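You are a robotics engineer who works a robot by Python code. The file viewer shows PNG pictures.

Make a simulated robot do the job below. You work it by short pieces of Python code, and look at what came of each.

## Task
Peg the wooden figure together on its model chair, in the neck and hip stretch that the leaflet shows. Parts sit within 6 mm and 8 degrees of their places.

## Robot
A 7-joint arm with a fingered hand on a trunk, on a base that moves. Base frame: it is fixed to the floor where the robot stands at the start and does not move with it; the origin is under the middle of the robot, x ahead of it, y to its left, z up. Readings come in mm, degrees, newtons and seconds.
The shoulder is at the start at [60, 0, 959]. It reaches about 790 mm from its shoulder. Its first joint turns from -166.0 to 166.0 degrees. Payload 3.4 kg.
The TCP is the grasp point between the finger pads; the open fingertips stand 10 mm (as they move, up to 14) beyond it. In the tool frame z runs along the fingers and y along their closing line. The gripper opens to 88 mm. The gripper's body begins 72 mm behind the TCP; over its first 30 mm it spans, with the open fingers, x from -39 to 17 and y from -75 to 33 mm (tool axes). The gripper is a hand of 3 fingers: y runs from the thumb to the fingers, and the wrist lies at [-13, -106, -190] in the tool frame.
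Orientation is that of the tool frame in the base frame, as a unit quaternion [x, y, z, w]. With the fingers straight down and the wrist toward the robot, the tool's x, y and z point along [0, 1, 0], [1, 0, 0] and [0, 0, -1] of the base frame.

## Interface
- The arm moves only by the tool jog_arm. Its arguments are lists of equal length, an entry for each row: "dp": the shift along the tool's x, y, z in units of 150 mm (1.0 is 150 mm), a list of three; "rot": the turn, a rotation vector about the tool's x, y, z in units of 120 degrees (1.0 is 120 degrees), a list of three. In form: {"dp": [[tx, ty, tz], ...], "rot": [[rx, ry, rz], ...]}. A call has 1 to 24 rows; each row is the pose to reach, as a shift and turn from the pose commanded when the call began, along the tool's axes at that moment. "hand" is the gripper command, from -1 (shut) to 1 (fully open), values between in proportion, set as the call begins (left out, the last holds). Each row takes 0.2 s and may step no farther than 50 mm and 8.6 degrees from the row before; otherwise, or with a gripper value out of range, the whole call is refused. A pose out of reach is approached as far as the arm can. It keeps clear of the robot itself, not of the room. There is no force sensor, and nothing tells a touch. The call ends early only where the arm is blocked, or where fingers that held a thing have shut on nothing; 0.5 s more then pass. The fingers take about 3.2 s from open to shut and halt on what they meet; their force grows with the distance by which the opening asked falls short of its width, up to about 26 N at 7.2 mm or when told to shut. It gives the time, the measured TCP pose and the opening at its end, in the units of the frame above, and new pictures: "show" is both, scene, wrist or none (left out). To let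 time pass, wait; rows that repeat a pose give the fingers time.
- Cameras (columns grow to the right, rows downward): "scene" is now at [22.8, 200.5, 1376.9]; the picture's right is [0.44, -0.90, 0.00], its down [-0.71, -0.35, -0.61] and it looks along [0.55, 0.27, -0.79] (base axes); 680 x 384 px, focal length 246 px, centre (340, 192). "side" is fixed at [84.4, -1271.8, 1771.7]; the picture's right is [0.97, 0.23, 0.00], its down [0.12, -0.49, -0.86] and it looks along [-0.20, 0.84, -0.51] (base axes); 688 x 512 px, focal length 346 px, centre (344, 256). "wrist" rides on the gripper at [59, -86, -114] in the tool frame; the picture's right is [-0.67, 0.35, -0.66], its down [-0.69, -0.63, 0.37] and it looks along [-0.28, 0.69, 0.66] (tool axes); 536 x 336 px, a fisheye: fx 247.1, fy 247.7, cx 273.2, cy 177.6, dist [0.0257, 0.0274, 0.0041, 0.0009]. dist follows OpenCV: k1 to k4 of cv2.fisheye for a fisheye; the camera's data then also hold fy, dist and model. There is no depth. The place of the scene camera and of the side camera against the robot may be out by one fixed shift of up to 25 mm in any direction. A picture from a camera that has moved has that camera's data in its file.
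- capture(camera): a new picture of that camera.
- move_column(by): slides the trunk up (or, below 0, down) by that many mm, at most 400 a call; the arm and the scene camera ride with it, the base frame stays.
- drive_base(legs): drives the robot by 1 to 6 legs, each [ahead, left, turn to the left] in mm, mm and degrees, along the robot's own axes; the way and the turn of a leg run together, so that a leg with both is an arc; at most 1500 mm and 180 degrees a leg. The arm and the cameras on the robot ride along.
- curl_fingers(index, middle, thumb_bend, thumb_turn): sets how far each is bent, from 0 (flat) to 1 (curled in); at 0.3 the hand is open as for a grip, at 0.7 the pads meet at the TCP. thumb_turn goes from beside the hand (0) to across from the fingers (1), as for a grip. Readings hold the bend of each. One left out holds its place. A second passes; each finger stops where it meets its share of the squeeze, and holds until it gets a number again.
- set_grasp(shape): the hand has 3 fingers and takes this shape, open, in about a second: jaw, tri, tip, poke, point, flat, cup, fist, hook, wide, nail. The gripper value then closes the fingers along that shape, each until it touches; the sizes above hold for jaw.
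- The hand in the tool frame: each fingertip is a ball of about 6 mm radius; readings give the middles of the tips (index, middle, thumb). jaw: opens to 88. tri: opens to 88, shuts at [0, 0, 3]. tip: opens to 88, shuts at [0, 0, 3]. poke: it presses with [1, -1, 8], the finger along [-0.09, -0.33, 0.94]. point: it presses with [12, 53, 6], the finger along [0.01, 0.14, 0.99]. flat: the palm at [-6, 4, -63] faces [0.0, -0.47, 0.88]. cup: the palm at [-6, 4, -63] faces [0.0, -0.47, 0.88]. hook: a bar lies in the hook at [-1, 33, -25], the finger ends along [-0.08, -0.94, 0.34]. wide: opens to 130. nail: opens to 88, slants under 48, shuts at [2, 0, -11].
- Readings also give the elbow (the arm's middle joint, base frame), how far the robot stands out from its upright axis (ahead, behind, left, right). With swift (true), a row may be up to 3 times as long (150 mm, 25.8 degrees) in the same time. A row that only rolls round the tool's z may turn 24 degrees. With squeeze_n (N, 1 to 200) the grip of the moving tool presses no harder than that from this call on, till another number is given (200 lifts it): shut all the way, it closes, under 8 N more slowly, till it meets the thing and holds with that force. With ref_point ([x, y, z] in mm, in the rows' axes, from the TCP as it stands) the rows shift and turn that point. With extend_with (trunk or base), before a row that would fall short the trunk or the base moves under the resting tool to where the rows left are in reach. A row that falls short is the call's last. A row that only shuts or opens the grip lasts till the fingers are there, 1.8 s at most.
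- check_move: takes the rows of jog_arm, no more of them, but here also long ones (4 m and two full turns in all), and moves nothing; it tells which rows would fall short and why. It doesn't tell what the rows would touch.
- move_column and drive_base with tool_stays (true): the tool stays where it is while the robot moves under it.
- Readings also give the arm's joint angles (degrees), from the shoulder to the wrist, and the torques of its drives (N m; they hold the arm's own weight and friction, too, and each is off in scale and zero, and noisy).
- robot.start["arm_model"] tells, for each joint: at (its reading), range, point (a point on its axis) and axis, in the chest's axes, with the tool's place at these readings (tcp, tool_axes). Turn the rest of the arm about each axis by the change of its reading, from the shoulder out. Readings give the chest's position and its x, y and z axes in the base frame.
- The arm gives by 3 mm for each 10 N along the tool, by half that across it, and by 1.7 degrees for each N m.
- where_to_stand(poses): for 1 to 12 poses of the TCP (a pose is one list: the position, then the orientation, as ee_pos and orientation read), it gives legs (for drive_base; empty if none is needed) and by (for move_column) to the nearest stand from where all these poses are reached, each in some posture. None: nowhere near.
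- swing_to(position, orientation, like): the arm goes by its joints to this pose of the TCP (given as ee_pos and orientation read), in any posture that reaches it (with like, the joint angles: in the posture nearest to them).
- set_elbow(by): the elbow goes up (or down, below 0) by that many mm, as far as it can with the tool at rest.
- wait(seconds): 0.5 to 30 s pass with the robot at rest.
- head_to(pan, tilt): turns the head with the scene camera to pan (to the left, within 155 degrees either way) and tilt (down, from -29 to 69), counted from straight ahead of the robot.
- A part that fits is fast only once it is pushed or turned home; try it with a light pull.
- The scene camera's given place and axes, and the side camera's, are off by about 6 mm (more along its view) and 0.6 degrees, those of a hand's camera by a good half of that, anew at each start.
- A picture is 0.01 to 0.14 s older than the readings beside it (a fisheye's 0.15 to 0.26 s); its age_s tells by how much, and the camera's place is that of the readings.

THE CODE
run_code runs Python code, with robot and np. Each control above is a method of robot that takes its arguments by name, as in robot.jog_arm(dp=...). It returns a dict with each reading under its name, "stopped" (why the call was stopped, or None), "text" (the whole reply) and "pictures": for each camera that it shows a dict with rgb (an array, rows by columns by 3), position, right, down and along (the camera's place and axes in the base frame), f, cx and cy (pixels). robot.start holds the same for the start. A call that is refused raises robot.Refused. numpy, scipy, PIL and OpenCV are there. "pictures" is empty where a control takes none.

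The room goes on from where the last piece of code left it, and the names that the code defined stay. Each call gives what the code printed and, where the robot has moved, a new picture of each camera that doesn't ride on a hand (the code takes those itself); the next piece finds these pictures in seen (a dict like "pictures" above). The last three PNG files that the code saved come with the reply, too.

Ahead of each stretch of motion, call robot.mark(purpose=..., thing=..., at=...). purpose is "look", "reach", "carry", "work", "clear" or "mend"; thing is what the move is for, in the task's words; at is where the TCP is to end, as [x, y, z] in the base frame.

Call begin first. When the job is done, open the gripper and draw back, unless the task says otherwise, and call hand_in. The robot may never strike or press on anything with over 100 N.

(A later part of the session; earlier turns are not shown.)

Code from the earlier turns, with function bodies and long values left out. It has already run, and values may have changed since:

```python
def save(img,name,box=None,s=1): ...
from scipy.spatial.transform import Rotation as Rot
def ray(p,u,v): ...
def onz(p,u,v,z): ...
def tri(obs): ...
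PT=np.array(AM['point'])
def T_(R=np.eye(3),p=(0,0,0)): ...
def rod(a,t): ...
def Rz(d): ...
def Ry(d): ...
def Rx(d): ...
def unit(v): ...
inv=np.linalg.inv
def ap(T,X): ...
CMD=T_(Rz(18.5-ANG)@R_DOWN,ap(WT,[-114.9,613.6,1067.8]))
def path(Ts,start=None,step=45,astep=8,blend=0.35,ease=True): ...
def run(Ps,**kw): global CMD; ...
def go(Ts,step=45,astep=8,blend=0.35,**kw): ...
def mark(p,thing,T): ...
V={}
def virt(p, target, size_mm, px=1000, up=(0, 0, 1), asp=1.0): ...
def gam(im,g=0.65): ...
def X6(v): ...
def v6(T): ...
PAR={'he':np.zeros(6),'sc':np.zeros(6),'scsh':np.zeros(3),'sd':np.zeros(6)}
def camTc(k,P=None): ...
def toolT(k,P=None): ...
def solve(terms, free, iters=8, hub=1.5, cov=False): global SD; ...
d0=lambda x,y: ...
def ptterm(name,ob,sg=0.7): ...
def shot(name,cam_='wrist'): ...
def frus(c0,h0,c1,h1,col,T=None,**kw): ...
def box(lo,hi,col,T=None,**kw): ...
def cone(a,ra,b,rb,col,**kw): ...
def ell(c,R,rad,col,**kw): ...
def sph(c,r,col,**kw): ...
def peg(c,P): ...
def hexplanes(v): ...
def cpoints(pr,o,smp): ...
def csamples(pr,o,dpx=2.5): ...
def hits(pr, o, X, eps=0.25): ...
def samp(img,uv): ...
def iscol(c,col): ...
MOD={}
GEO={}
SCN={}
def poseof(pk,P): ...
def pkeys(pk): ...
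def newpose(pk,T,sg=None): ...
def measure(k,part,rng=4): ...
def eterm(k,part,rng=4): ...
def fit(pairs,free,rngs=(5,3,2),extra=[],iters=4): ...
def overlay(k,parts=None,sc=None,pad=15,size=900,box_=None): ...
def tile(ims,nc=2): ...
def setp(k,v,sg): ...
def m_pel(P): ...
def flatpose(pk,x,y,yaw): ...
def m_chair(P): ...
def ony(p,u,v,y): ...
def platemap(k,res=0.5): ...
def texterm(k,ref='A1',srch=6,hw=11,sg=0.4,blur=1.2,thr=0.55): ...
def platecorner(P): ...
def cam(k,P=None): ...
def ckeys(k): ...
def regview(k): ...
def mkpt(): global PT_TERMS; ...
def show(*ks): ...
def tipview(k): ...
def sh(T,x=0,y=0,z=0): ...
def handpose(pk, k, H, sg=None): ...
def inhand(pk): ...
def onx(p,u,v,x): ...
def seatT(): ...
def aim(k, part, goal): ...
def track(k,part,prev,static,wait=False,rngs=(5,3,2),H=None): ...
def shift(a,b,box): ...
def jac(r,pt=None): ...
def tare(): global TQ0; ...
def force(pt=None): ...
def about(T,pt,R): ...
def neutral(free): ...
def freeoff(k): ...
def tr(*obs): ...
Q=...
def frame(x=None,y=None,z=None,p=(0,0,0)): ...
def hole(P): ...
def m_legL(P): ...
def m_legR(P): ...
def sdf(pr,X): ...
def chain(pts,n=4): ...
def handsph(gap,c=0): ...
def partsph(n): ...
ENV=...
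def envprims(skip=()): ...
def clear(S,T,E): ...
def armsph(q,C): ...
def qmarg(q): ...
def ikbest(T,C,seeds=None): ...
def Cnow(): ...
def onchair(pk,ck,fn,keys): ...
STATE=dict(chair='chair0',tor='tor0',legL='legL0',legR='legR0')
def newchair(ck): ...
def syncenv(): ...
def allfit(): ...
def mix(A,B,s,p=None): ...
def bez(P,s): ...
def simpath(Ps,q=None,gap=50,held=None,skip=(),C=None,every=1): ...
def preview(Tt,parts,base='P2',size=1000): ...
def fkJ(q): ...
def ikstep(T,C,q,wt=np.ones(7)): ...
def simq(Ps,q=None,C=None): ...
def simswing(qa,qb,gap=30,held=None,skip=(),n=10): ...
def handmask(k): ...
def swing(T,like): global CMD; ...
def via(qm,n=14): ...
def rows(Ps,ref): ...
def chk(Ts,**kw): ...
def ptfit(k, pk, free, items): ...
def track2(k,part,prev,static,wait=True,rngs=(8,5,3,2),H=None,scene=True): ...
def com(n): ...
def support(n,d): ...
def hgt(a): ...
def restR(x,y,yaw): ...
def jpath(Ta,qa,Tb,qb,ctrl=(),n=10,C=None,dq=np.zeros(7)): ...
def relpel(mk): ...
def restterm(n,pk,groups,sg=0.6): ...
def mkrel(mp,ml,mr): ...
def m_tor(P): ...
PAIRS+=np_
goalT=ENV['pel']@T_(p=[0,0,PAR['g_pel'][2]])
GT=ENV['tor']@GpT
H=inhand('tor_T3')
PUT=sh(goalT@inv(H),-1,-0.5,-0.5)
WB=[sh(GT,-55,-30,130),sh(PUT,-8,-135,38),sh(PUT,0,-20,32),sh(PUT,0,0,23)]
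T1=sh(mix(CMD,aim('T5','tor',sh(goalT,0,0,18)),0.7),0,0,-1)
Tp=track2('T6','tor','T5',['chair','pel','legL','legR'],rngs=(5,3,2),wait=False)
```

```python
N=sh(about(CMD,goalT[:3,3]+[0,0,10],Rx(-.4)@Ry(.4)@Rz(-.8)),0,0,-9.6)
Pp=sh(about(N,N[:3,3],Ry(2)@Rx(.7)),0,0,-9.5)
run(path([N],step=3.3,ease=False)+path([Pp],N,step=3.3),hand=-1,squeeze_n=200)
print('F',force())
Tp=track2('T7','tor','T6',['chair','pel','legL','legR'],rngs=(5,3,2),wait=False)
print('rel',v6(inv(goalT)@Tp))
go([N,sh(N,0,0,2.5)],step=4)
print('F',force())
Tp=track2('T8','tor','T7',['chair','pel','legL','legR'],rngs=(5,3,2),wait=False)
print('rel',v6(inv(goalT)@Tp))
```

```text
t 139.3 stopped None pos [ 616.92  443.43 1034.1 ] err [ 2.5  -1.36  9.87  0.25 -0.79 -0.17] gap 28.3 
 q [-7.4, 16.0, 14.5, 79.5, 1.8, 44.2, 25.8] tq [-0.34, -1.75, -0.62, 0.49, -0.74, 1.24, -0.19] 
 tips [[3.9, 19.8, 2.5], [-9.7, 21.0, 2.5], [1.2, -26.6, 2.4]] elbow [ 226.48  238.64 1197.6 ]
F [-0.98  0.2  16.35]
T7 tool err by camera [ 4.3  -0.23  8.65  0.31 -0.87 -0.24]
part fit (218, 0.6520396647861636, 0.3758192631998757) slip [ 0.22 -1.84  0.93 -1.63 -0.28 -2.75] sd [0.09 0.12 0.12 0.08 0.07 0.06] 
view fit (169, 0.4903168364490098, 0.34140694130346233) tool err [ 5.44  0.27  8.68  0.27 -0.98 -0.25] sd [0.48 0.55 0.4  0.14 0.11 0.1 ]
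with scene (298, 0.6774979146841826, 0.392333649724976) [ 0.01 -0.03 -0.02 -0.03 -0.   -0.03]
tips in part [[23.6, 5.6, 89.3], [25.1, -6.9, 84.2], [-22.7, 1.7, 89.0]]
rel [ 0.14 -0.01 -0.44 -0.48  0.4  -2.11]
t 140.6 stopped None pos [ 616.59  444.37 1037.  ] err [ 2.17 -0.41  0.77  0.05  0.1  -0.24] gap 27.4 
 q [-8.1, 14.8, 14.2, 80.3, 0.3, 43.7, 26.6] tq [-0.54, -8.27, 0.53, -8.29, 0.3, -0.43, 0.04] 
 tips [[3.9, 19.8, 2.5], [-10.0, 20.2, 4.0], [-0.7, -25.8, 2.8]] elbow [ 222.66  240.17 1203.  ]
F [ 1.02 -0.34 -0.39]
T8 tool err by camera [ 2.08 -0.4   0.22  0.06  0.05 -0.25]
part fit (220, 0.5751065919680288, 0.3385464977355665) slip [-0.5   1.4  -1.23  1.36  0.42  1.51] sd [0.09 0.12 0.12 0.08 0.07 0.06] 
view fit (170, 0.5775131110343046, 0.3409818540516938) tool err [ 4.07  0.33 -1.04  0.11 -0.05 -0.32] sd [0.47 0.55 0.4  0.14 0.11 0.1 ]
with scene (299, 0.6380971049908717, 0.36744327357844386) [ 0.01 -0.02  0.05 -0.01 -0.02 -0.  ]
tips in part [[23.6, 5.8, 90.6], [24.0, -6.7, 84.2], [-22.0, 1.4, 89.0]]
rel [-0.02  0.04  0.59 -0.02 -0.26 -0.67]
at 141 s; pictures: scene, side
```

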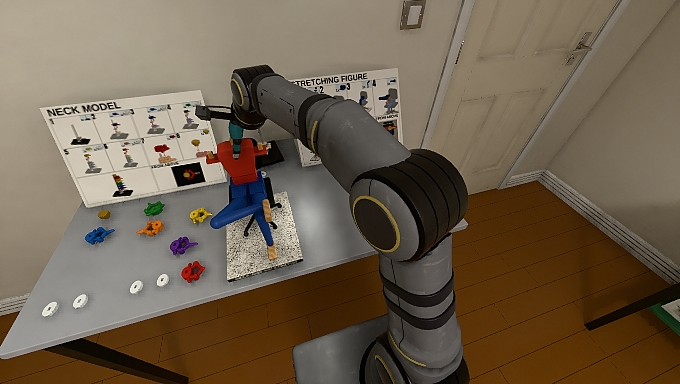

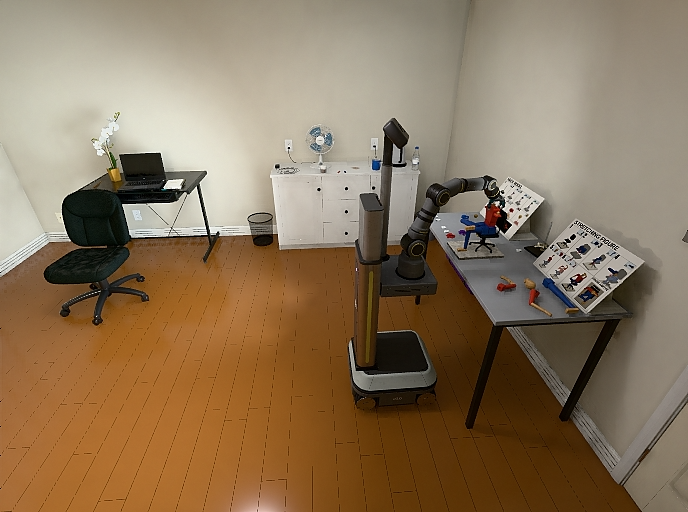

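```python
ks=['A2','A2b','R1','R2','R3','L13','L4','A4']
VV={k:virt(cam(k),[673,72,801],100,480) for k in ks}
save(tile([gam(VV[k]['rgb']) for k in ks],4),'a.png')
ks2=['A2b','P1','R1','R3','L13','L4']
VA={k:virt(cam(k),[655,-15,803],90,500) for k in ks2}
save(tile([gam(VA[k]['rgb']) for k in ks2],3),'b.png')
p=V['P2']; p1=V['P1']
save(tile([gam(virt(p,p['position']+300*ray(p,897/2.5,57/2.5),60,500)['rgb']),gam(virt(p1,p1['position']+300*ray(p1,775/2.5,137/2.5),60,500)['rgb']),gam(virt(V['A3'],V['A3']['position']+300*ray(V['A3'],415/2.5,400/2.5),60,500)['rgb'])],3),'c.png')
```

```text
at 141 s; pictures: a.png, b.png, c.png
```

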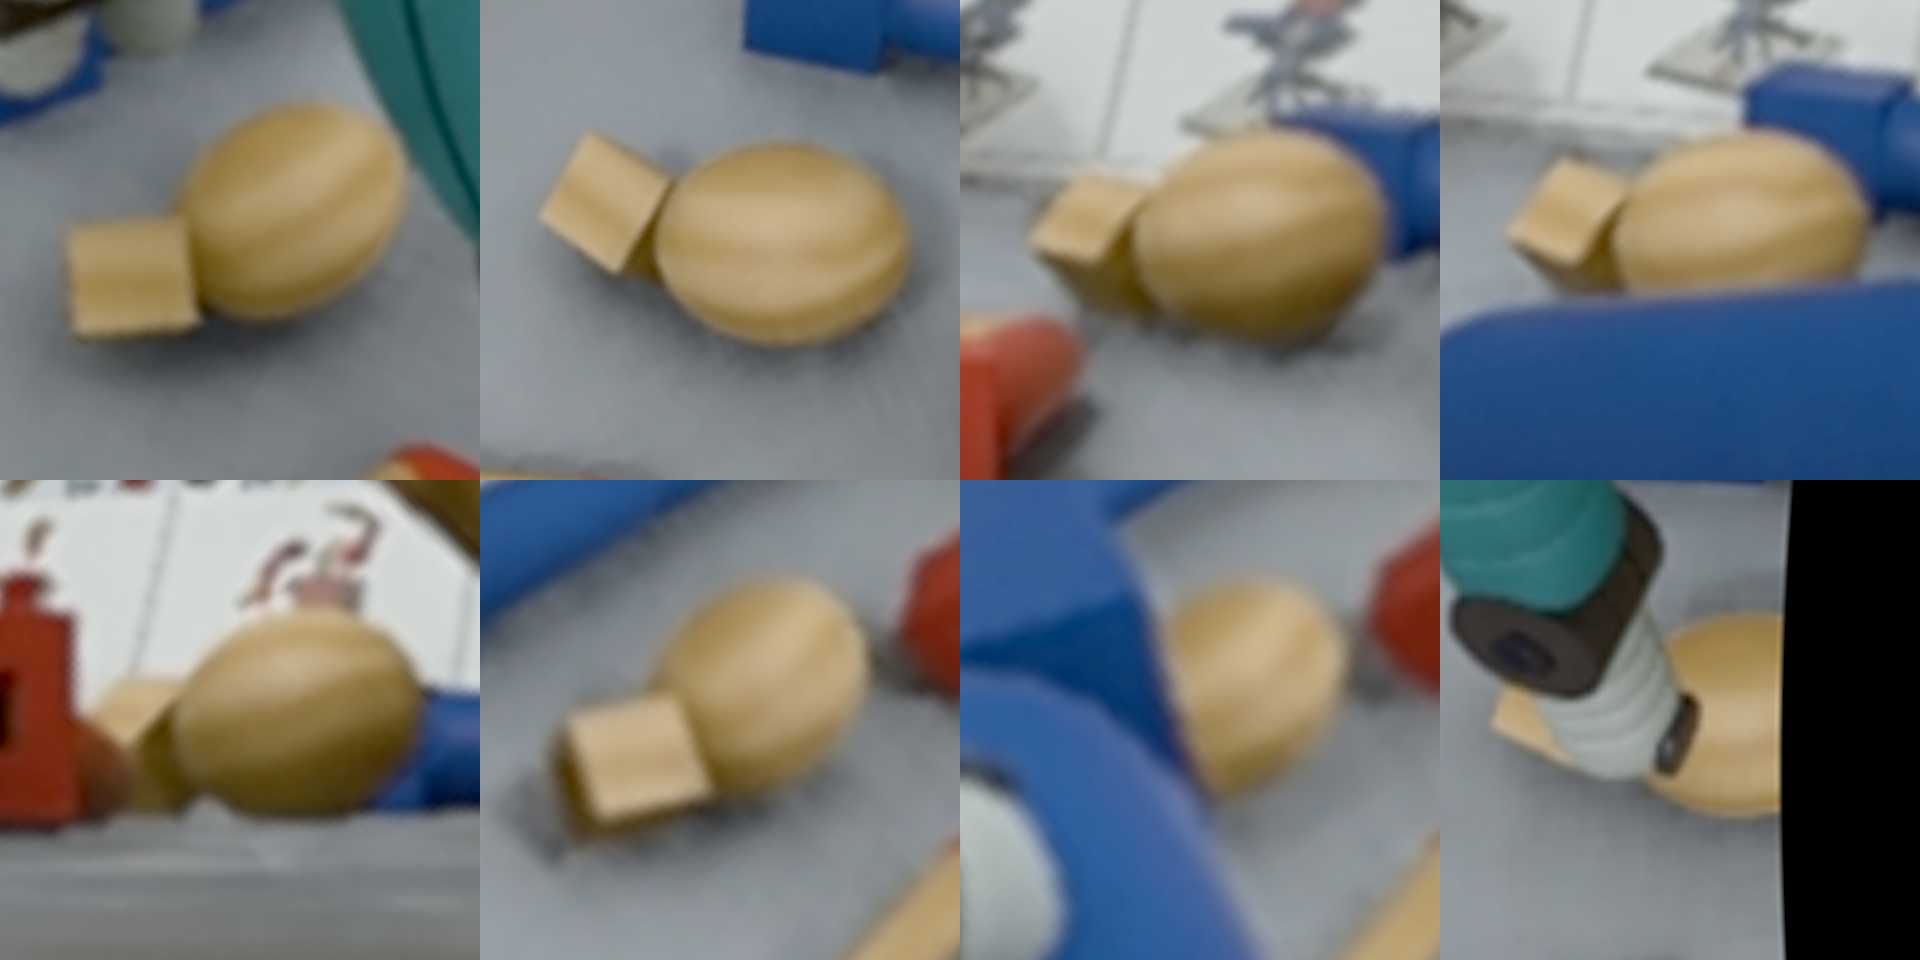

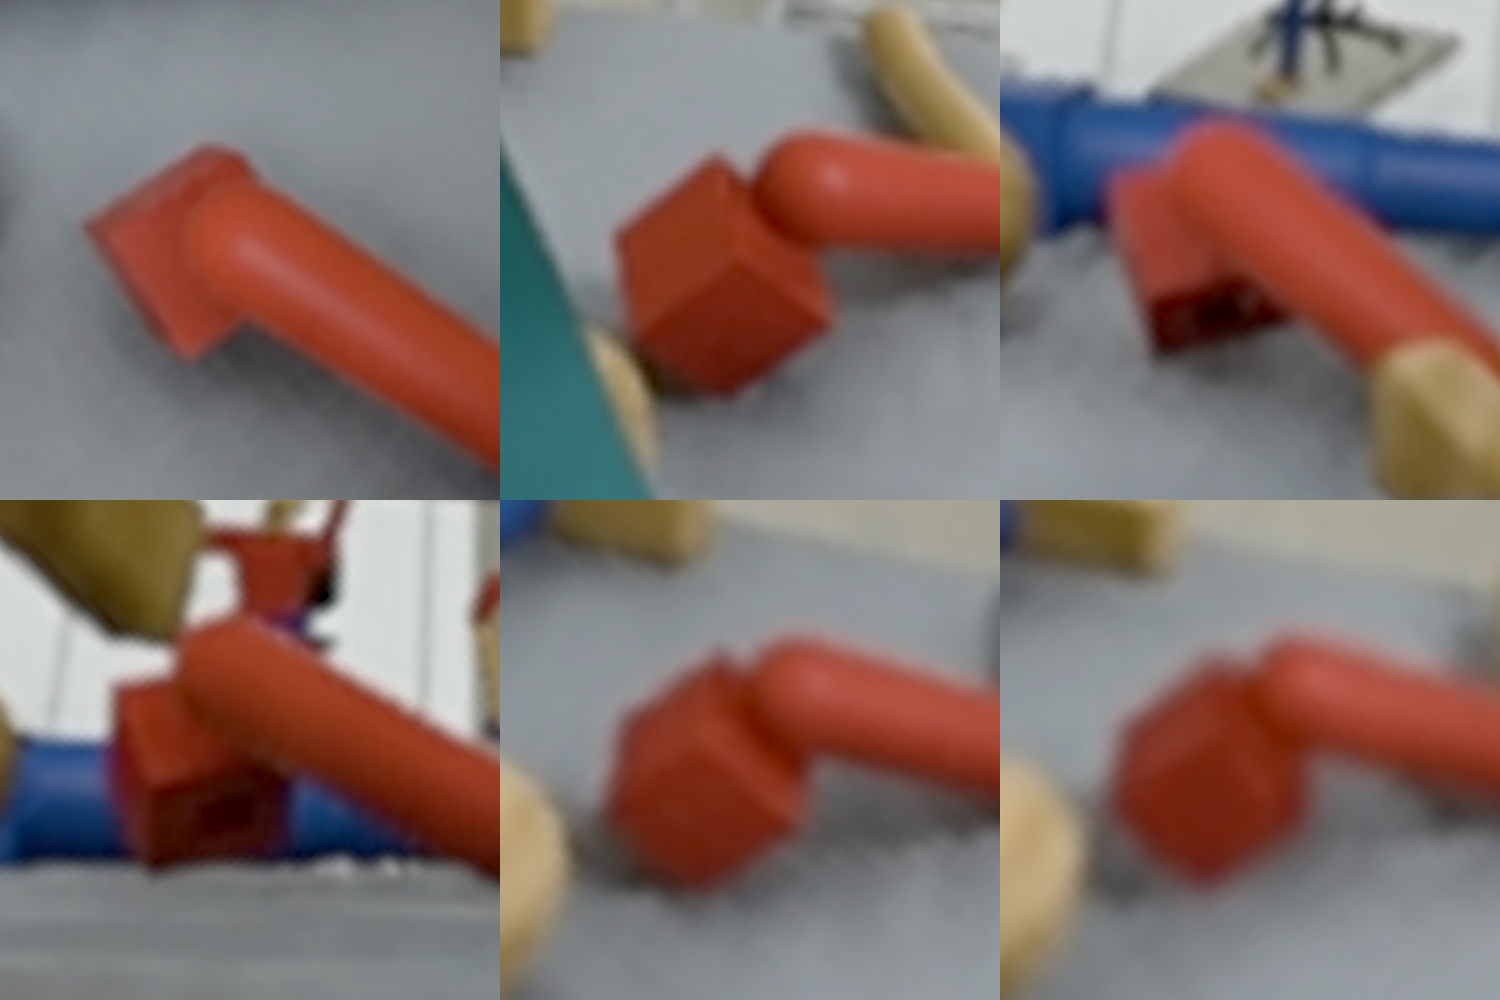

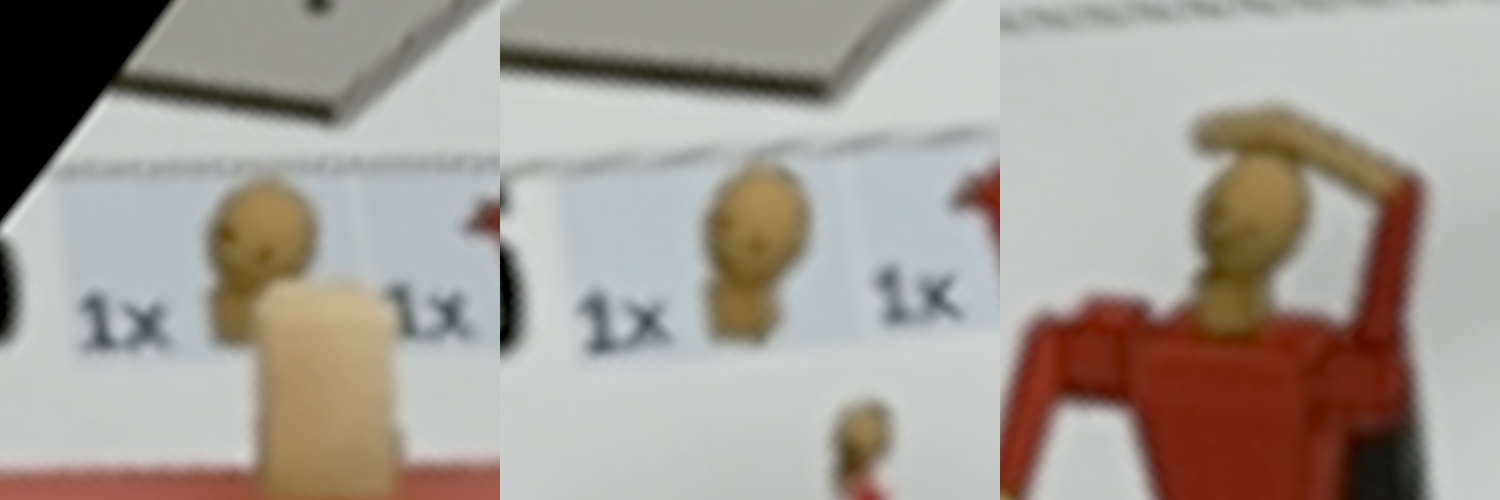

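```python
setp('g_head',[10.5,22, 0,-11,46, 22,19.5,27, 25],[1,2, 2,4,4, 2,2,2, 8])
def m_head(P):
    g=P['g_head']; R=Rx(g[8]); c=g[2:5]
    return [box([-g[0],-g[0],0],[g[0],g[0],g[1]],'wood'),ell(c,R,g[5:8],'wood'),sph(c+R@[-g[5],0,-3],4,'wood',nofit=True),hole(P)]
MOD['head']=m_head; GEO['head']=['g_head','g_hole']
T=frame(x=[-.55,.25,.8],z=[-.4,-.92,0]); T[:3,3]=np.array([677.5,95,797])-T[:3,2]*11; newpose('head0',T)
tv=lambda *o_:tri([(VA[k],u,v) for k,u,v in o_])
A_,e1=tv(('A2b',85,228),('P1',238,258),('R1',110,188),('R3',116,190)); B_,e2=tv(('A2b',188,360),('P1',335,318),('R1',150,302),('R3',150,290)); D_,e3=tv(('P1',228,398),('R1',155,352),('R3',152,368))
print(A_,B_,D_,np.linalg.norm(A_-B_),np.linalg.norm(B_-D_))
T=frame(y=B_-D_,z=A_-B_); T[:3,3]=(B_+D_)/2-13*T[:3,0]; newpose('armR0',T); print(T)
J=[ap(inv(T),Q[k][0]) for k in ('armR sh','armR elbow','armR wrist','armR tip')]; print(J)
setp('g_sh',[13,13,25],[1,1,2]); setp('g_armR',np.r_[J[0],10.5,J[1],9,8.5,J[2],7.5,J[3],6.5],[3,3,3,1,3,3,3,1,1,3,3,3,1,3,3,3,1])
def m_arm(P,key):
    a,w,h=P['g_sh']; g=P[key]
    return [box([-a,-w,0],[a,w,h],'red'),cone(g[:3],g[3],g[4:7],g[7],'red'),sph(g[4:7],g[7],'red'),cone(g[4:7],g[8],g[9:12],g[12],'wood'),sph(g[13:16],g[16],'wood'),cone(g[9:12],g[12],g[13:16],g[16],'wood'),sph(g[:3],g[3],'red'),hole(P)]
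MOD['armR']=lambda P:m_arm(P,'g_armR'); GEO['armR']=['g_sh','g_armR','g_hole']
T=frame(y=[-.45,.89,0],z=[.89,.45,0]); T[:3,3]=np.array([531.2,58.1,794.5])-12.5*T[:3,2]; newpose('armL0',T)
J=[ap(inv(T),x) for x in (Q['armL elbow'][0],Q['armL wrist'][0],PAR['p_Lhand'])]; print(J)
setp('g_armL',np.r_[0,-4,30,10.5,J[0],9,8.5,J[1],7.5,J[2],6.5],[1,3,3,1,3,3,3,1,1,3,3,3,1,3,3,3,1])
MOD['armL']=lambda P:m_arm(P,'g_armL'); GEO['armL']=['g_sh','g_armL','g_hole']
for k in SCN: SCN[k].update(head='head0',armR='armR0',armL='armL0')
STATE.update(head='head0',armR='armR0',armL='armL0')
for k in ('A2','A2b','A4','P1','P2','L1','A1'): V[k].pop('mask',None)
sv=['S0','S2','D0','SL4']
ph=[(k,'head') for k in ['A2','A2b','R1','R2','R3','L13','L4','A4']+sv]; par=[(k,'armR') for k in ['A2b','P1','P2','R1','R3','L13','L4','A1']+sv]; pal=[(k,'armL') for k in ['A2','A2b','A4','P1','L1','L3','R1','R3','L13','L4']+sv]
print(fit(ph,['head0','g_head'],(6,4,3,2)),fit(par,['armR0','g_armR'],(6,4,3,2)),fit(pal,['armL0','g_armL'],(7,5,3,2)))
print(fit(par+pal,['armR0','g_armR','armL0','g_armL','g_sh'],(3,2)))
PAIRS+=ph+par+pal+[('T3','tor'),('T4','tor')]; allfit()
show('g_head','g_sh','g_armR','g_armL','g_hole','g_tor','g_tor2')
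for n in ('head0','armR0','armL0'): print(poseof(n,PAR))
save(tile([overlay(k,[n],size=470,pad=4) for k,n in [('A2','head'),('A2b','head'),('R1','head'),('L13','head'),('A2b','armR'),('P1','armR'),('R3','armR'),('R1','armR'),('A2b','armL'),('L1','armL'),('A4','armL'),('R1','armL')]],4),'a.png')
```

```text
[652.24  10.7  814.97] [636.49  -1.32 797.13] [654.57   2.75 782.51] 26.65883004889059 23.59996285241198
[[ -0.4   -0.7    0.59 650.7 ]
 [  0.88  -0.12   0.45 -10.78]
 [ -0.25   0.7    0.67 793.  ]
 [  0.     0.     0.     1.  ]]
[array([-3.29, 23.28, 16.86]), array([-30.19,  32.48, -47.33]), array([-97.1 ,  15.31, -54.36]), array([-119.51,    9.96,  -59.44])]
[array([  3.44, -18.1 ,  88.22]), array([  4.59,  34.93, 107.56]), array([  5.69,  63.4 , 100.34])]
(397, 0.9120206714688299, 0.4805861744214428) (684, 1.0305122521152514, 0.4799272698227188) (1176, 1.026243323255125, 0.5275603946311913)
(1863, 0.9960110481230052, 0.46879556751635265)
(15128, 0.6040444914689899, 0.25899219976890364)
g_head [ 10.35  23.31  -1.92 -11.64  46.93  22.58  20.66  26.59  28.66] +- [0.09 0.37 0.68 0.53 0.27 0.39 0.1  0.19 1.2 ]
g_sh [13.65 12.81 25.42] +- [0.07 0.05 0.11]
g_armR [  -4.97   22.02   13.2    10.26  -30.58   35.19  -45.35    8.63    7.8   -94.32   21.36  -51.47    5.42 -118.92   13.36  -57.42    6.76] +- [0.36 0.35 0.41 0.12 0.68 0.65 0.48 0.1  0.21 1.73 1.13 0.95 0.16 0.78 1.32 1.12 0.16]
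g_armL [  0.48  -6.37  30.78  10.5   -1.62 -21.55  87.73   8.77   8.29  -1.33  30.39 111.5    6.47  -1.66  58.21 104.5    7.22] +- [0.17 0.18 0.41 0.06 0.34 0.37 0.19 0.07 0.08 0.46 0.5  0.21 0.06 0.48 0.44 0.3  0.05]
g_hole [5.25] +- [0.07]
g_tor [ 17.48  28.7   27.51  18.97  38.44  79.48  18.19  38.39 100.22  14.19  29.73 107.6 ] +- [0.13 0.07 0.83 0.35 0.28 1.55 0.56 0.29 0.57 0.15 0.51 0.18]
g_tor2 [13.47 67.39 74.11 81.88 55.   -0.02  0.01] +- [0.05 0.11 0.15 0.15 0.09 0.04 0.05]
[[ -0.61  -0.68  -0.42 684.1 ]
 [  0.26   0.32  -0.91 106.04]
 [  0.75  -0.66  -0.02 797.12]
 [  0.     0.     0.     1.  ]]
[[ -0.39  -0.74   0.55 650.69]
 [  0.89  -0.15   0.43 -10.77]
 [ -0.23   0.65   0.72 792.61]
 [  0.     0.     0.     1.  ]]
[[ -0.1   -0.49   0.87 519.25]
 [ -0.04   0.87   0.49  52.3 ]
 [ -0.99   0.01  -0.11 797.58]
 [  0.     0.     0.     1.  ]]
at 141 s; pictures: a.png
```

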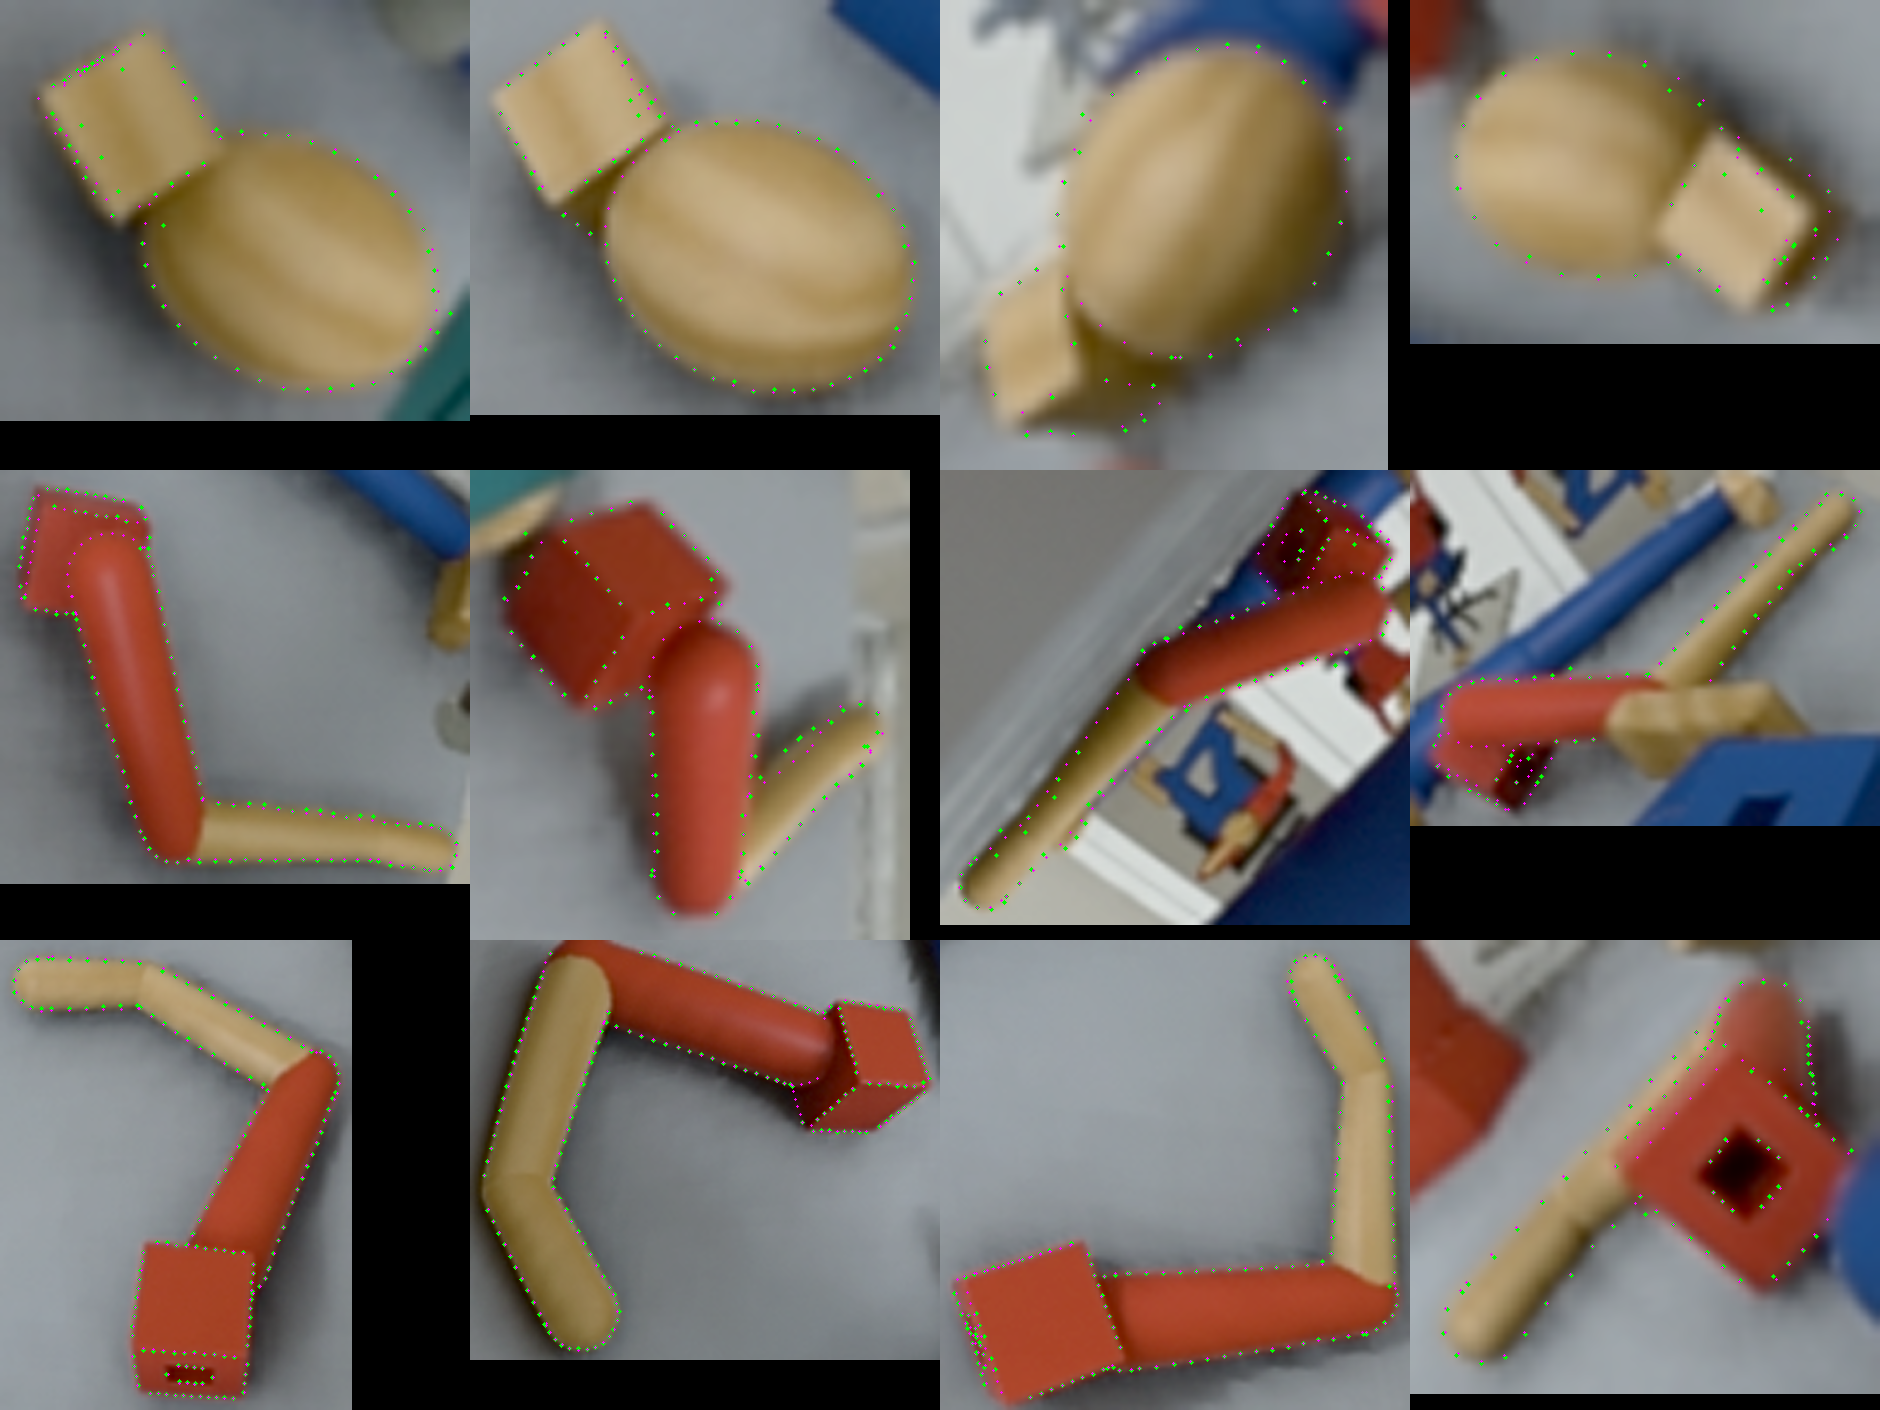

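```python
syncenv(); ENV['tor']=goalT.copy()
goalH=goalT@T_(p=[0,0,107.8]); goalAR=goalT@T_(p=[0,55,82]); goalAL=goalT@T_(p=[0,-55,82])
WR=np.array([-13,-106,-190.]); SHO=ap(Cnow(),PT[1]); print(SHO)
gh=PAR['g_head']; la=Rx(gh[8])[:,2]; E0=envprims(['head']); ME=[('me',np.eye(4),MOD['head'](PAR))]
Rs=Rot.random(40000,random_state=1).as_matrix(); S=handsph(60); out=[]
for R in Rs:
    if abs(R[:,1]@la)>0.55: continue
    Gp=T_(R,gh[2:5])@T_(p=[1,1.5,-2]); a=ENV['head']@Gp; b=goalH@Gp
    wa=ap(a,WR); da=np.linalg.norm(wa-SHO); db=np.linalg.norm(ap(b,WR)-SHO-[0,0,120])
    if wa[2]<850 or da>562 or db>562: continue
    ca=clear(S,a,E0)
    if ca[0]<3: continue
    cb=clear(S,b,E0); cs=clear(S,Gp,ME)
    if cb[0]<6 or cs[0]<1: continue
    out.append((round(np.degrees(np.arcsin(R[:,1]@la))),round(da),round(db),round(np.linalg.norm(ap(b,WR)-SHO)),ca[:2],cb[:2],cs[0],Gp))
print(len(out))
out.sort(key=lambda o_:abs(o_[0]))
for o_ in out[:30]: print(o_[:7],'pick z',(ENV['head']@o_[7])[:3,2],'y',(ENV['head']@o_[7])[:3,1],'put z',o_[7][:3,2],'y',o_[7][:3,1])
```

```text
[129.23 216.69 957.5 ]
0
at 141 s; pictures: none, as the robot has not moved
```

```python
def need(w,dx):
    h=abs(w[0]-SHO[0]-dx); dz=max(0,w[2]-SHO[2]-150)
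    r2=555**2-h*h-dz*dz
    if r2<0: return None
    dy=w[1]-SHO[1]; return round(np.sign(dy)*max(0,abs(dy)-np.sqrt(r2)))
S=handsph(58); out=[]
for R in Rs:
    Gp=T_(R,gh[2:5])@T_(p=[1,1.5,-2]); a=ENV['head']@Gp; b=goalH@Gp
    wa=ap(a,WR); wb=ap(b,WR)
    if wa[2]<840 or need(wa,70) is None or need(wb,70) is None or abs(a[2,1])>.45: continue
    ca=clear(S,a,E0)
    if ca[0]<2: continue
    cb=clear(S,b,E0); cs=clear(S,Gp,ME)
    if cb[0]<5 or cs[0]<1: continue
    out.append((round(np.degrees(np.arcsin(R[:,1]@la))),round(np.linalg.norm(wa-SHO)),round(np.linalg.norm(wb-SHO-[0,0,150])),need(wa,70),need(wb,70),ca[:2],cb[:2],cs[0],Gp))
print(len(out))
out.sort(key=lambda o_:max(o_[1],o_[2]))
def pr(o_): print(o_[:8],'pick z',(ENV['head']@o_[8])[:3,2],'y',(ENV['head']@o_[8])[:3,1],'put z',o_[8][:3,2],'y',o_[8][:3,1])
for o_ in out[:15]: pr(o_)
print()
for o_ in [o_ for o_ in out if abs(o_[0])<25][:20]: pr(o_)
```

```text
332
(-15, 591, 600, 0, 0, (3.1, 'armR'), (22.0, 'tor'), 5.1) pick z [-0.2   0.78 -0.6 ] y [ 0.97  0.23 -0.02] put z [-0.13  0.78 -0.61] y [-0.54 -0.57 -0.62]
(-27, 600, 599, 0, 0, (4.8, 'armR'), (11.9, 'tor'), 4.8) pick z [-0.23  0.58 -0.78] y [0.88 0.47 0.09] put z [-0.29  0.86 -0.42] y [-0.34 -0.5  -0.8 ]
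(-47, 594, 602, 0, 0, (2.9, 'armR'), (14.3, 'tor'), 2.3) pick z [ 0.62  0.48 -0.62] y [-0.59  0.81  0.03] put z [-0.72  0.14 -0.68] y [ 0.59  0.64 -0.49]
(-45, 598, 603, 0, 0, (6.9, 'room'), (15.4, 'tor'), 2.7) pick z [ 0.6   0.47 -0.65] y [-0.67  0.74 -0.07] put z [-0.73  0.18 -0.66] y [ 0.54  0.74 -0.4 ]
(-12, 587, 604, 0, 0, (3.1, 'room'), (24.9, 'tor'), 4.9) pick z [-0.2   0.81 -0.55] y [ 0.98  0.14 -0.15] put z [-0.08  0.76 -0.65] y [-0.67 -0.52 -0.53]
(-49, 605, 598, 0, 0, (9.1, 'room'), (12.0, 'tor'), 2.0) pick z [ 0.49  0.4  -0.77] y [-0.51  0.85  0.12] put z [-0.77  0.31 -0.56] y [ 0.63  0.54 -0.56]
(-21, 605, 594, 0, 0, (4.2, 'room'), (19.8, 'tor'), 4.7) pick z [-0.31  0.69 -0.65] y [ 0.94  0.3  -0.13] put z [-0.12  0.86 -0.49] y [-0.59 -0.46 -0.66]
(-44, 593, 605, 0, 0, (4.7, 'room'), (16.2, 'tor'), 2.8) pick z [ 0.64  0.5  -0.57] y [-0.68  0.72 -0.13] put z [-0.69  0.1  -0.72] y [ 0.51  0.78 -0.37]
(-46, 605, 595, 0, 0, (6.2, 'armR'), (14.6, 'tor'), 2.4) pick z [ 0.55  0.47 -0.69] y [-0.59  0.8   0.08] put z [-0.73  0.24 -0.65] y [ 0.63  0.61 -0.49]
(-52, 606, 605, 0, 0, (11.3, 'room'), (8.7, 'tor'), 1.8) pick z [ 0.41  0.29 -0.87] y [-0.49  0.87  0.06] put z [-0.82  0.39 -0.42] y [ 0.57  0.58 -0.59]
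(-15, 583, 606, 0, 0, (3.1, 'armR'), (21.6, 'tor'), 5.2) pick z [-0.15  0.75 -0.64] y [0.97 0.25 0.06] put z [-0.19  0.77 -0.61] y [-0.48 -0.61 -0.63]
(-49, 590, 606, 0, 0, (2.6, 'armR'), (13.1, 'tor'), 2.1) pick z [ 0.62  0.45 -0.65] y [-0.54  0.84  0.07] put z [-0.74  0.15 -0.65] y [ 0.6   0.59 -0.54]
(-27, 608, 591, 0, 0, (4.4, 'armR'), (12.9, 'tor'), 4.7) pick z [-0.28  0.62 -0.73] y [0.89 0.45 0.04] put z [-0.22  0.87 -0.44] y [-0.39 -0.49 -0.78]
(-43, 608, 604, 0, 0, (7.3, 'room'), (15.1, 'tor'), 2.9) pick z [ 0.48  0.36 -0.8 ] y [-0.69  0.72 -0.09] put z [-0.79  0.32 -0.52] y [ 0.54  0.76 -0.36]
(-25, 600, 608, 0, 0, (3.7, 'room'), (16.8, 'tor'), 4.5) pick z [-0.35  0.52 -0.78] y [ 0.92  0.35 -0.17] put z [-0.24  0.92 -0.32] y [-0.59 -0.4  -0.7 ]

(-15, 591, 600, 0, 0, (3.1, 'armR'), (22.0, 'tor'), 5.1) pick z [-0.2   0.78 -0.6 ] y [ 0.97  0.23 -0.02] put z [-0.13  0.78 -0.61] y [-0.54 -0.57 -0.62]
(-12, 587, 604, 0, 0, (3.1, 'room'), (24.9, 'tor'), 4.9) pick z [-0.2   0.81 -0.55] y [ 0.98  0.14 -0.15] put z [-0.08  0.76 -0.65] y [-0.67 -0.52 -0.53]
(-21, 605, 594, 0, 0, (4.2, 'room'), (19.8, 'tor'), 4.7) pick z [-0.31  0.69 -0.65] y [ 0.94  0.3  -0.13] put z [-0.12  0.86 -0.49] y [-0.59 -0.46 -0.66]
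(-15, 583, 606, 0, 0, (3.1, 'armR'), (21.6, 'tor'), 5.2) pick z [-0.15  0.75 -0.64] y [0.97 0.25 0.06] put z [-0.19  0.77 -0.61] y [-0.48 -0.61 -0.63]
(-21, 614, 581, 0, 0, (2.7, 'armR'), (19.7, 'tor'), 4.8) pick z [-0.31  0.76 -0.57] y [ 0.94  0.32 -0.08] put z [-0.04  0.83 -0.56] y [-0.55 -0.49 -0.68]
(-24, 579, 616, 0, 0, (5.4, 'armR'), (13.2, 'tor'), 5.1) pick z [-0.12  0.55 -0.82] y [0.88 0.45 0.17] put z [-0.4   0.81 -0.44] y [-0.28 -0.56 -0.78]
(-10, 575, 617, 0, 0, (2.2, 'room'), (26.5, 'tor'), 4.8) pick z [-0.18  0.77 -0.61] y [ 0.98  0.09 -0.18] put z [-0.14  0.77 -0.62] y [-0.71 -0.52 -0.48]
(-15, 573, 618, 0, 0, (7.2, 'armR'), (20.9, 'tor'), 5.2) pick z [-0.13  0.68 -0.72] y [0.96 0.26 0.07] put z [-0.28  0.79 -0.55] y [-0.46 -0.61 -0.64]
(-14, 576, 619, 0, 0, (5.4, 'room'), (23.0, 'tor'), 5.0) pick z [-0.2   0.69 -0.7 ] y [ 0.98  0.18 -0.1 ] put z [-0.22  0.82 -0.53] y [-0.62 -0.54 -0.57]
(-22, 619, 616, 0, 0, (3.6, 'room'), (27.9, 'tor'), 4.8) pick z [ 0.32  0.11 -0.94] y [-0.9   0.35 -0.26] put z [-0.87  0.44 -0.21] y [0.44 0.9  0.06]
(-19, 572, 620, 0, 0, (7.1, 'armR'), (17.7, 'tor'), 5.3) pick z [-0.12  0.62 -0.78] y [0.93 0.34 0.13] put z [-0.35  0.79 -0.5 ] y [-0.38 -0.61 -0.7 ]
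(-9, 613, 623, 0, 0, (2.0, 'room'), (36.0, 'tor'), 5.5) pick z [ 0.33  0.15 -0.93] y [-0.94  0.1  -0.31] put z [-0.86  0.44 -0.26] y [0.36 0.88 0.3 ]
(10, 622, 623, 0, 0, (7.8, 'room'), (27.0, 'tor'), 5.4) pick z [ 0.18 -0.02 -0.98] y [-0.96 -0.2  -0.17] put z [-0.85  0.52 -0.04] y [0.4  0.7  0.59]
(3, 623, 620, 0, 0, (6.4, 'room'), (31.8, 'tor'), 5.5) pick z [ 0.22  0.04 -0.97] y [-0.97 -0.08 -0.22] put z [-0.85  0.51 -0.11] y [0.4  0.78 0.48]
(1, 624, 621, 0, 0, (6.8, 'room'), (30.0, 'tor'), 5.5) pick z [ 0.19 -0.14 -0.97] y [-0.98 -0.03 -0.18] put z [-0.88  0.47  0.06] y [0.45 0.78 0.44]
(10, 616, 624, 0, 0, (3.0, 'room'), (27.6, 'tor'), 5.6) pick z [ 0.24  0.21 -0.95] y [-0.93 -0.24 -0.29] put z [-0.8   0.53 -0.28] y [0.28 0.74 0.61]
(-19, 617, 624, 0, 0, (4.1, 'room'), (29.9, 'tor'), 5.0) pick z [ 0.26 -0.11 -0.96] y [-0.91  0.29 -0.28] put z [-0.91  0.42  0.01] y [0.42 0.9  0.12]
(-10, 569, 625, 0, 20, (2.6, 'room'), (26.5, 'tor'), 4.9) pick z [-0.18  0.72 -0.67] y [ 0.98  0.08 -0.18] put z [-0.2   0.8  -0.57] y [-0.71 -0.52 -0.48]
(22, 622, 625, 0, 0, (11.8, 'room'), (14.8, 'tor'), 4.9) pick z [ 0.11 -0.19 -0.98] y [-0.93 -0.36 -0.03] put z [-0.85  0.51  0.15] y [0.45 0.54 0.72]
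(-16, 576, 625, 0, 15, (4.9, 'room'), (21.8, 'tor'), 4.9) pick z [-0.24  0.59 -0.77] y [ 0.97  0.21 -0.13] put z [-0.28  0.86 -0.43] y [-0.63 -0.5  -0.59]
at 141 s; pictures: none, as the robot has not moved
```

```python
print('platform',tri([(cam('L4'),290/2.5,165/2.5),(cam('D0'),0,0)][:1]+[(cam('DT1'),438,283)]),[onz(cam('S2'),u,v,z) for u,v in ((293,348),(392,311)) for z in (765,)],onz(cam('L4'),290/2.5,165/2.5,765),onz(cam('L4'),510/2.5,2/2.5,765))
C2=sh(Cnow(),100,0,100); SH2=ap(C2,PT[1])
res=[]
for o_ in out:
    if abs(o_[0])>22 or o_[5][0]<4: continue
    Gp=o_[8]; qa_,da=ikbest(ENV['head']@Gp,C2)
    if qa_ is None: continue
    qb_,db=ikbest(sh(goalH@Gp,0,0,28),C2)
    if qb_ is None: continue
    res.append((max(da,db),o_,qa_,qb_))
res.sort(key=lambda x:x[0])
for d,o_,qa_,qb_ in res[:10]: pr(o_); print('   ',d,qa_,qb_)
E1=envprims(['armL','head'])+[('head',inv(goalH),MOD['head'](PAR))]
g=PAR['g_armL']; ax=unit(g[4:7]-g[:3]); ME=[('me',np.eye(4),MOD['armL'](PAR))]
for sg in (1,-1):
  for tl in (-15,0,15):
    R=rod(ax,np.radians(tl))@frame(x=sg*ax,y=np.cross([1,0,0],sg*ax))[:3,:3]; Gp=T_(R,g[:3]+(g[4:7]-g[:3])*.3)@T_(p=[1.5,1,-3.5]); S=handsph(36)
    print('armL',sg,tl,clear(S,Gp,ME)[0],clear(S,ENV['armL']@Gp,E1)[:2],ikbest(ENV['armL']@Gp,C2),clear(S,goalAL@Gp,E1)[:2],ikbest(goalAL@Gp,C2))
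E1=envprims(['armR','head'])+[('head',inv(goalH),MOD['head'](PAR))]; ME=[('me',np.eye(4),MOD['armR'](PAR))]
for sg in (1,-1):
  for tl in (0,20,40,60):
    R=Rx(-tl)@frame(y=[sg,0,0],z=[0,0,-1])[:3,:3]; Gp=T_(R,[0,1,14])@T_(p=[1.5,1,-3]); S=handsph(42)
    print('armR',sg,tl,clear(S,Gp,ME)[0],clear(S,ENV['armR']@Gp,E1)[:2],ikbest(ENV['armR']@Gp,C2),clear(S,goalAR@Gp,E1)[:2],ikbest(goalAR@Gp,C2))
print(com('armR'),com('armL'),com('head'))
```

```text
platform (array([240.33, 122.14, 793.38]), [[0.3, 1.2], [-0.5, -0.1]]) [array([242.26, 405.3 , 765.  ]), array([250.07, 167.71, 765.  ])] [223.67  84.14 765.  ] [255.12 323.71 765.  ]
(19, 617, 630, 0, 0, (10.0, 'room'), (16.2, 'tor'), 5.1) pick z [ 0.15 -0.2  -0.97] y [-0.94 -0.32 -0.08] put z [-0.87  0.47  0.14] y [0.43 0.59 0.69]
    521 [-14.  70. -42.  64.  13.  79. 149.] [ 20.  72.  53.  64.  65. 102. -52.]
(15, 615, 632, 0, 0, (9.0, 'room'), (13.5, 'chair'), 5.2) pick z [ 0.16 -0.3  -0.94] y [-0.96 -0.26 -0.08] put z [-0.88  0.41  0.22] y [0.45 0.62 0.64]
    522 [-17.  73. -47.  65.  17.  79. 155.] [ 17.  72.  50.  64.  69. 105. -47.]
(10, 622, 623, 0, 0, (7.8, 'room'), (27.0, 'tor'), 5.4) pick z [ 0.18 -0.02 -0.98] y [-0.96 -0.2  -0.17] put z [-0.85  0.52 -0.04] y [0.4  0.7  0.59]
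    524 [ -6.  68. -38.  63.  20.  81. 145.] [ 21.  64.  49.  65.  60.  99. -50.]
(-2, 621, 626, 0, 0, (5.1, 'room'), (19.3, 'chair'), 5.5) pick z [ 0.18 -0.3  -0.94] y [-0.98  0.02 -0.2 ] put z [-0.89  0.4   0.22] y [0.45 0.8  0.39]
    524 [-16.  74. -52.  63.  30.  83. 162.] [ 21.  69.  52.  65.  59.  99. -32.]
(11, 617, 627, 0, 0, (6.8, 'room'), (27.0, 'tor'), 5.5) pick z [ 0.21 -0.   -0.98] y [-0.96 -0.22 -0.2 ] put z [-0.86  0.5  -0.07] y [0.37 0.71 0.6 ]
    524 [ -7.  66. -38.  65.  21.  79. 143.] [ 20.  65.  49.  63.  59. 100. -50.]
(3, 623, 620, 0, 0, (6.4, 'room'), (31.8, 'tor'), 5.5) pick z [ 0.22  0.04 -0.97] y [-0.97 -0.08 -0.22] put z [-0.85  0.51 -0.11] y [0.4  0.78 0.48]
    525 [ -3.  67. -38.  62.  25.  83. 145.] [ 20.  60.  46.  65.  58.  98. -46.]
(-19, 617, 624, 0, 0, (4.1, 'room'), (29.9, 'tor'), 5.0) pick z [ 0.26 -0.11 -0.96] y [-0.91  0.29 -0.28] put z [-0.91  0.42  0.01] y [0.42 0.9  0.12]
    525 [  43.   69.   46.   65.  -42.   84. -159.] [ 19.  59.  44.  62.  53.  99. -23.]
(22, 611, 636, 0, 0, (11.1, 'room'), (6.7, 'chair'), 4.9) pick z [ 0.15 -0.35 -0.93] y [-0.93 -0.36 -0.01] put z [-0.88  0.4   0.27] y [0.46 0.52 0.72]
    525 [-20.  74. -48.  66.  12.  77. 153.] [ 17.  77.  55.  62.  68. 105. -51.]
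(1, 624, 621, 0, 0, (6.8, 'room'), (30.0, 'tor'), 5.5) pick z [ 0.19 -0.14 -0.97] y [-0.98 -0.03 -0.18] put z [-0.88  0.47  0.06] y [0.45 0.78 0.44]
    527 [ -9.  71. -45.  61.  27.  84. 154.] [ 17.  61.  39.  66.  68. 103. -42.]
(22, 622, 625, 0, 0, (11.8, 'room'), (14.8, 'tor'), 4.9) pick z [ 0.11 -0.19 -0.98] y [-0.93 -0.36 -0.03] put z [-0.85  0.51  0.15] y [0.45 0.54 0.72]
    527 [-14.  72. -43.  61.  14.  81. 146.] [ 21.  72.  53.  66.  66. 101. -56.]
armL 1 -15 6.1 (-1.6, 'room') (array([-53.,  60., -54., 127., -31.,  16., 121.]), 318) (-3.6, 'head') (array([ -63.,   23.,  -11.,  111.,  -71.,   89., -125.]), 381)
armL 1 0 6.1 (4.3, 'room') (array([-31.,  42., -42., 126., -40.,  18., 112.]), 325) (4.9, 'head') (array([ -56.,   15.,   -3.,  126.,  -86.,   82., -116.]), 324)
armL 1 15 6.1 (-0.9, 'room') (array([-21.,  40., -41., 120.,   7.,  21.,  58.]), 346) (10.4, 'head') (array([ -52.,    9.,   -3.,  138., -105.,   76., -107.]), 271)
armL -1 -15 6.0 (-1.6, 'room') (array([  61.,   52.,   41.,   99.,  -21.,   58., -115.]), 424) (-3.7, 'head') (None, 204)
armL -1 0 6.0 (4.8, 'room') (array([  61.,   59.,   38.,   87.,  -10.,   71., -126.]), 463) (5.3, 'head') (None, 205)
armL -1 15 6.0 (-0.7, 'room') (array([  59.,   69.,   35.,   73.,   -1.,   86., -133.]), 502) (8.6, 'head') (array([  2.,  10.,   3., 147., -49., -88., -64.]), 234)
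armR 1 0 5.4 (5.0, 'room') (None, np.float64(635.2901053610002)) (2.5, 'tor') (array([-79.,  14., -40.,  99., -21.,  42.,  52.]), 424)
armR 1 20 5.4 (7.1, 'room') (None, np.float64(586.7800389584933)) (3.8, 'tor') (array([-86.,  29., -49.,  86., -19.,  58.,  44.]), 464)
armR 1 40 5.4 (9.6, 'room') (array([  44.,   68.,   28.,   54.,  -13.,   82., -136.]), 541) (3.7, 'tor') (array([-82.,  40., -43.,  74., -27.,  72.,  40.]), 499)
armR 1 60 5.4 (7.6, 'room') (array([  62.,   65.,   42.,   71.,  -14.,   67., -149.]), 506) (3.4, 'tor') (array([-80.,  54., -43.,  62., -33.,  84.,  32.]), 525)
armR -1 0 5.4 (8.3, 'room') (array([-10.,  70., -26.,  71., -43.,  65.,  81.]), 504) (2.5, 'tor') (None, np.float64(597.675311127987))
armR -1 20 5.4 (8.8, 'room') (array([-20.,  60., -38.,  93., -39.,  38.,  94.]), 444) (2.9, 'tor') (None, np.float64(626.912484219203))
armR -1 40 5.4 (9.3, 'room') (array([-31.,  61., -52., 110., -38.,   8., 110.]), 387) (3.3, 'tor') (None, np.float64(651.6996528305807))
armR -1 60 5.4 (9.8, 'room') (array([ -5.,  44., -28., 121.,  29., -27.,  32.]), 344) (3.7, 'tor') (None, np.float64(669.6809963101723))
(array([-25.95,  18.56, -14.15]), np.float64(48.56)) (array([-0.52,  0.25, 55.16]), np.float64(50.192)) (array([-1.61, -9.95, 41.88]), np.float64(60.816))
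at 141 s; pictures: none, as the robot has not moved
```

```python
Rh=ENV['head'][:3,:3]; ims=[]; CG=[]
for zw,yw in [([-.2,.72,-.66],[.97,.25,0]),([.1,0,-1],[-.99,-.1,-.1]),([.25,.35,-.9],[-.97,0,-.25]),([.2,.1,-.97],[-.92,.35,-.15])]:
    Gp=T_(Rh.T@frame(y=yw,z=zw)[:3,:3],gh[2:5])@T_(p=[1,1.5,-2]); CG.append(Gp); a=ENV['head']@Gp; b=sh(goalH@Gp,0,0,20)
    print(clear(handsph(58),a,E0)[:2],ikbest(a,C2),clear(handsph(58),goalH@Gp,E0)[:2],ikbest(b,C2),ikbest(b,sh(C2,0,0,50)),np.degrees(np.arcsin(Gp[:3,1]@la)))
    ims.append(preview(b,dict(head=sh(goalH,0,0,20),tor=goalT,pel=ENV['pel'],chair=ENV['chair'],legL=ENV['legL'],legR=ENV['legR']),'T3',900))
save(tile(ims),'a.png')
```

```text
(5.8, 'armR') (array([ 54.,  73.,  23.,  62.,  37.,  68., -63.]), 525) (21.0, 'tor') (array([ -2.,  35.,  23.,  54.,  15., 112., 130.]), 540) (array([  1.,  35.,  24.,  65.,  13., 103., 127.]), 520) -16.757449306010635
(10.9, 'room') (array([ -1.,  74., -38.,  50.,  23.,  93., 149.]), 547) (29.9, 'tor') (array([ 21.,  56.,  39.,  74.,  68.,  97., -53.]), 499) (array([ 22.,  64.,  42.,  73.,  61.,  95., -57.]), 501) 5.9949708421116386
(2.6, 'room') (array([ 11.,  70., -27.,  53.,  30.,  92., 136.]), 543) (34.5, 'tor') (array([ 25.,  50.,  47.,  70.,  49.,  90., -51.]), 507) (array([ 25.,  55.,  46.,  73.,  46.,  87., -57.]), 501) -2.7477187140603254
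(7.8, 'room') (array([  3.,  76., -46.,  50.,  48.,  99., 158.]), 547) (28.3, 'tor') (array([ 22.,  49.,  40.,  73.,  54.,  90., -29.]), 502) (array([ 23.,  54.,  41.,  75.,  50.,  88., -35.]), 497) -20.195850290771375
at 141 s; pictures: a.png
```

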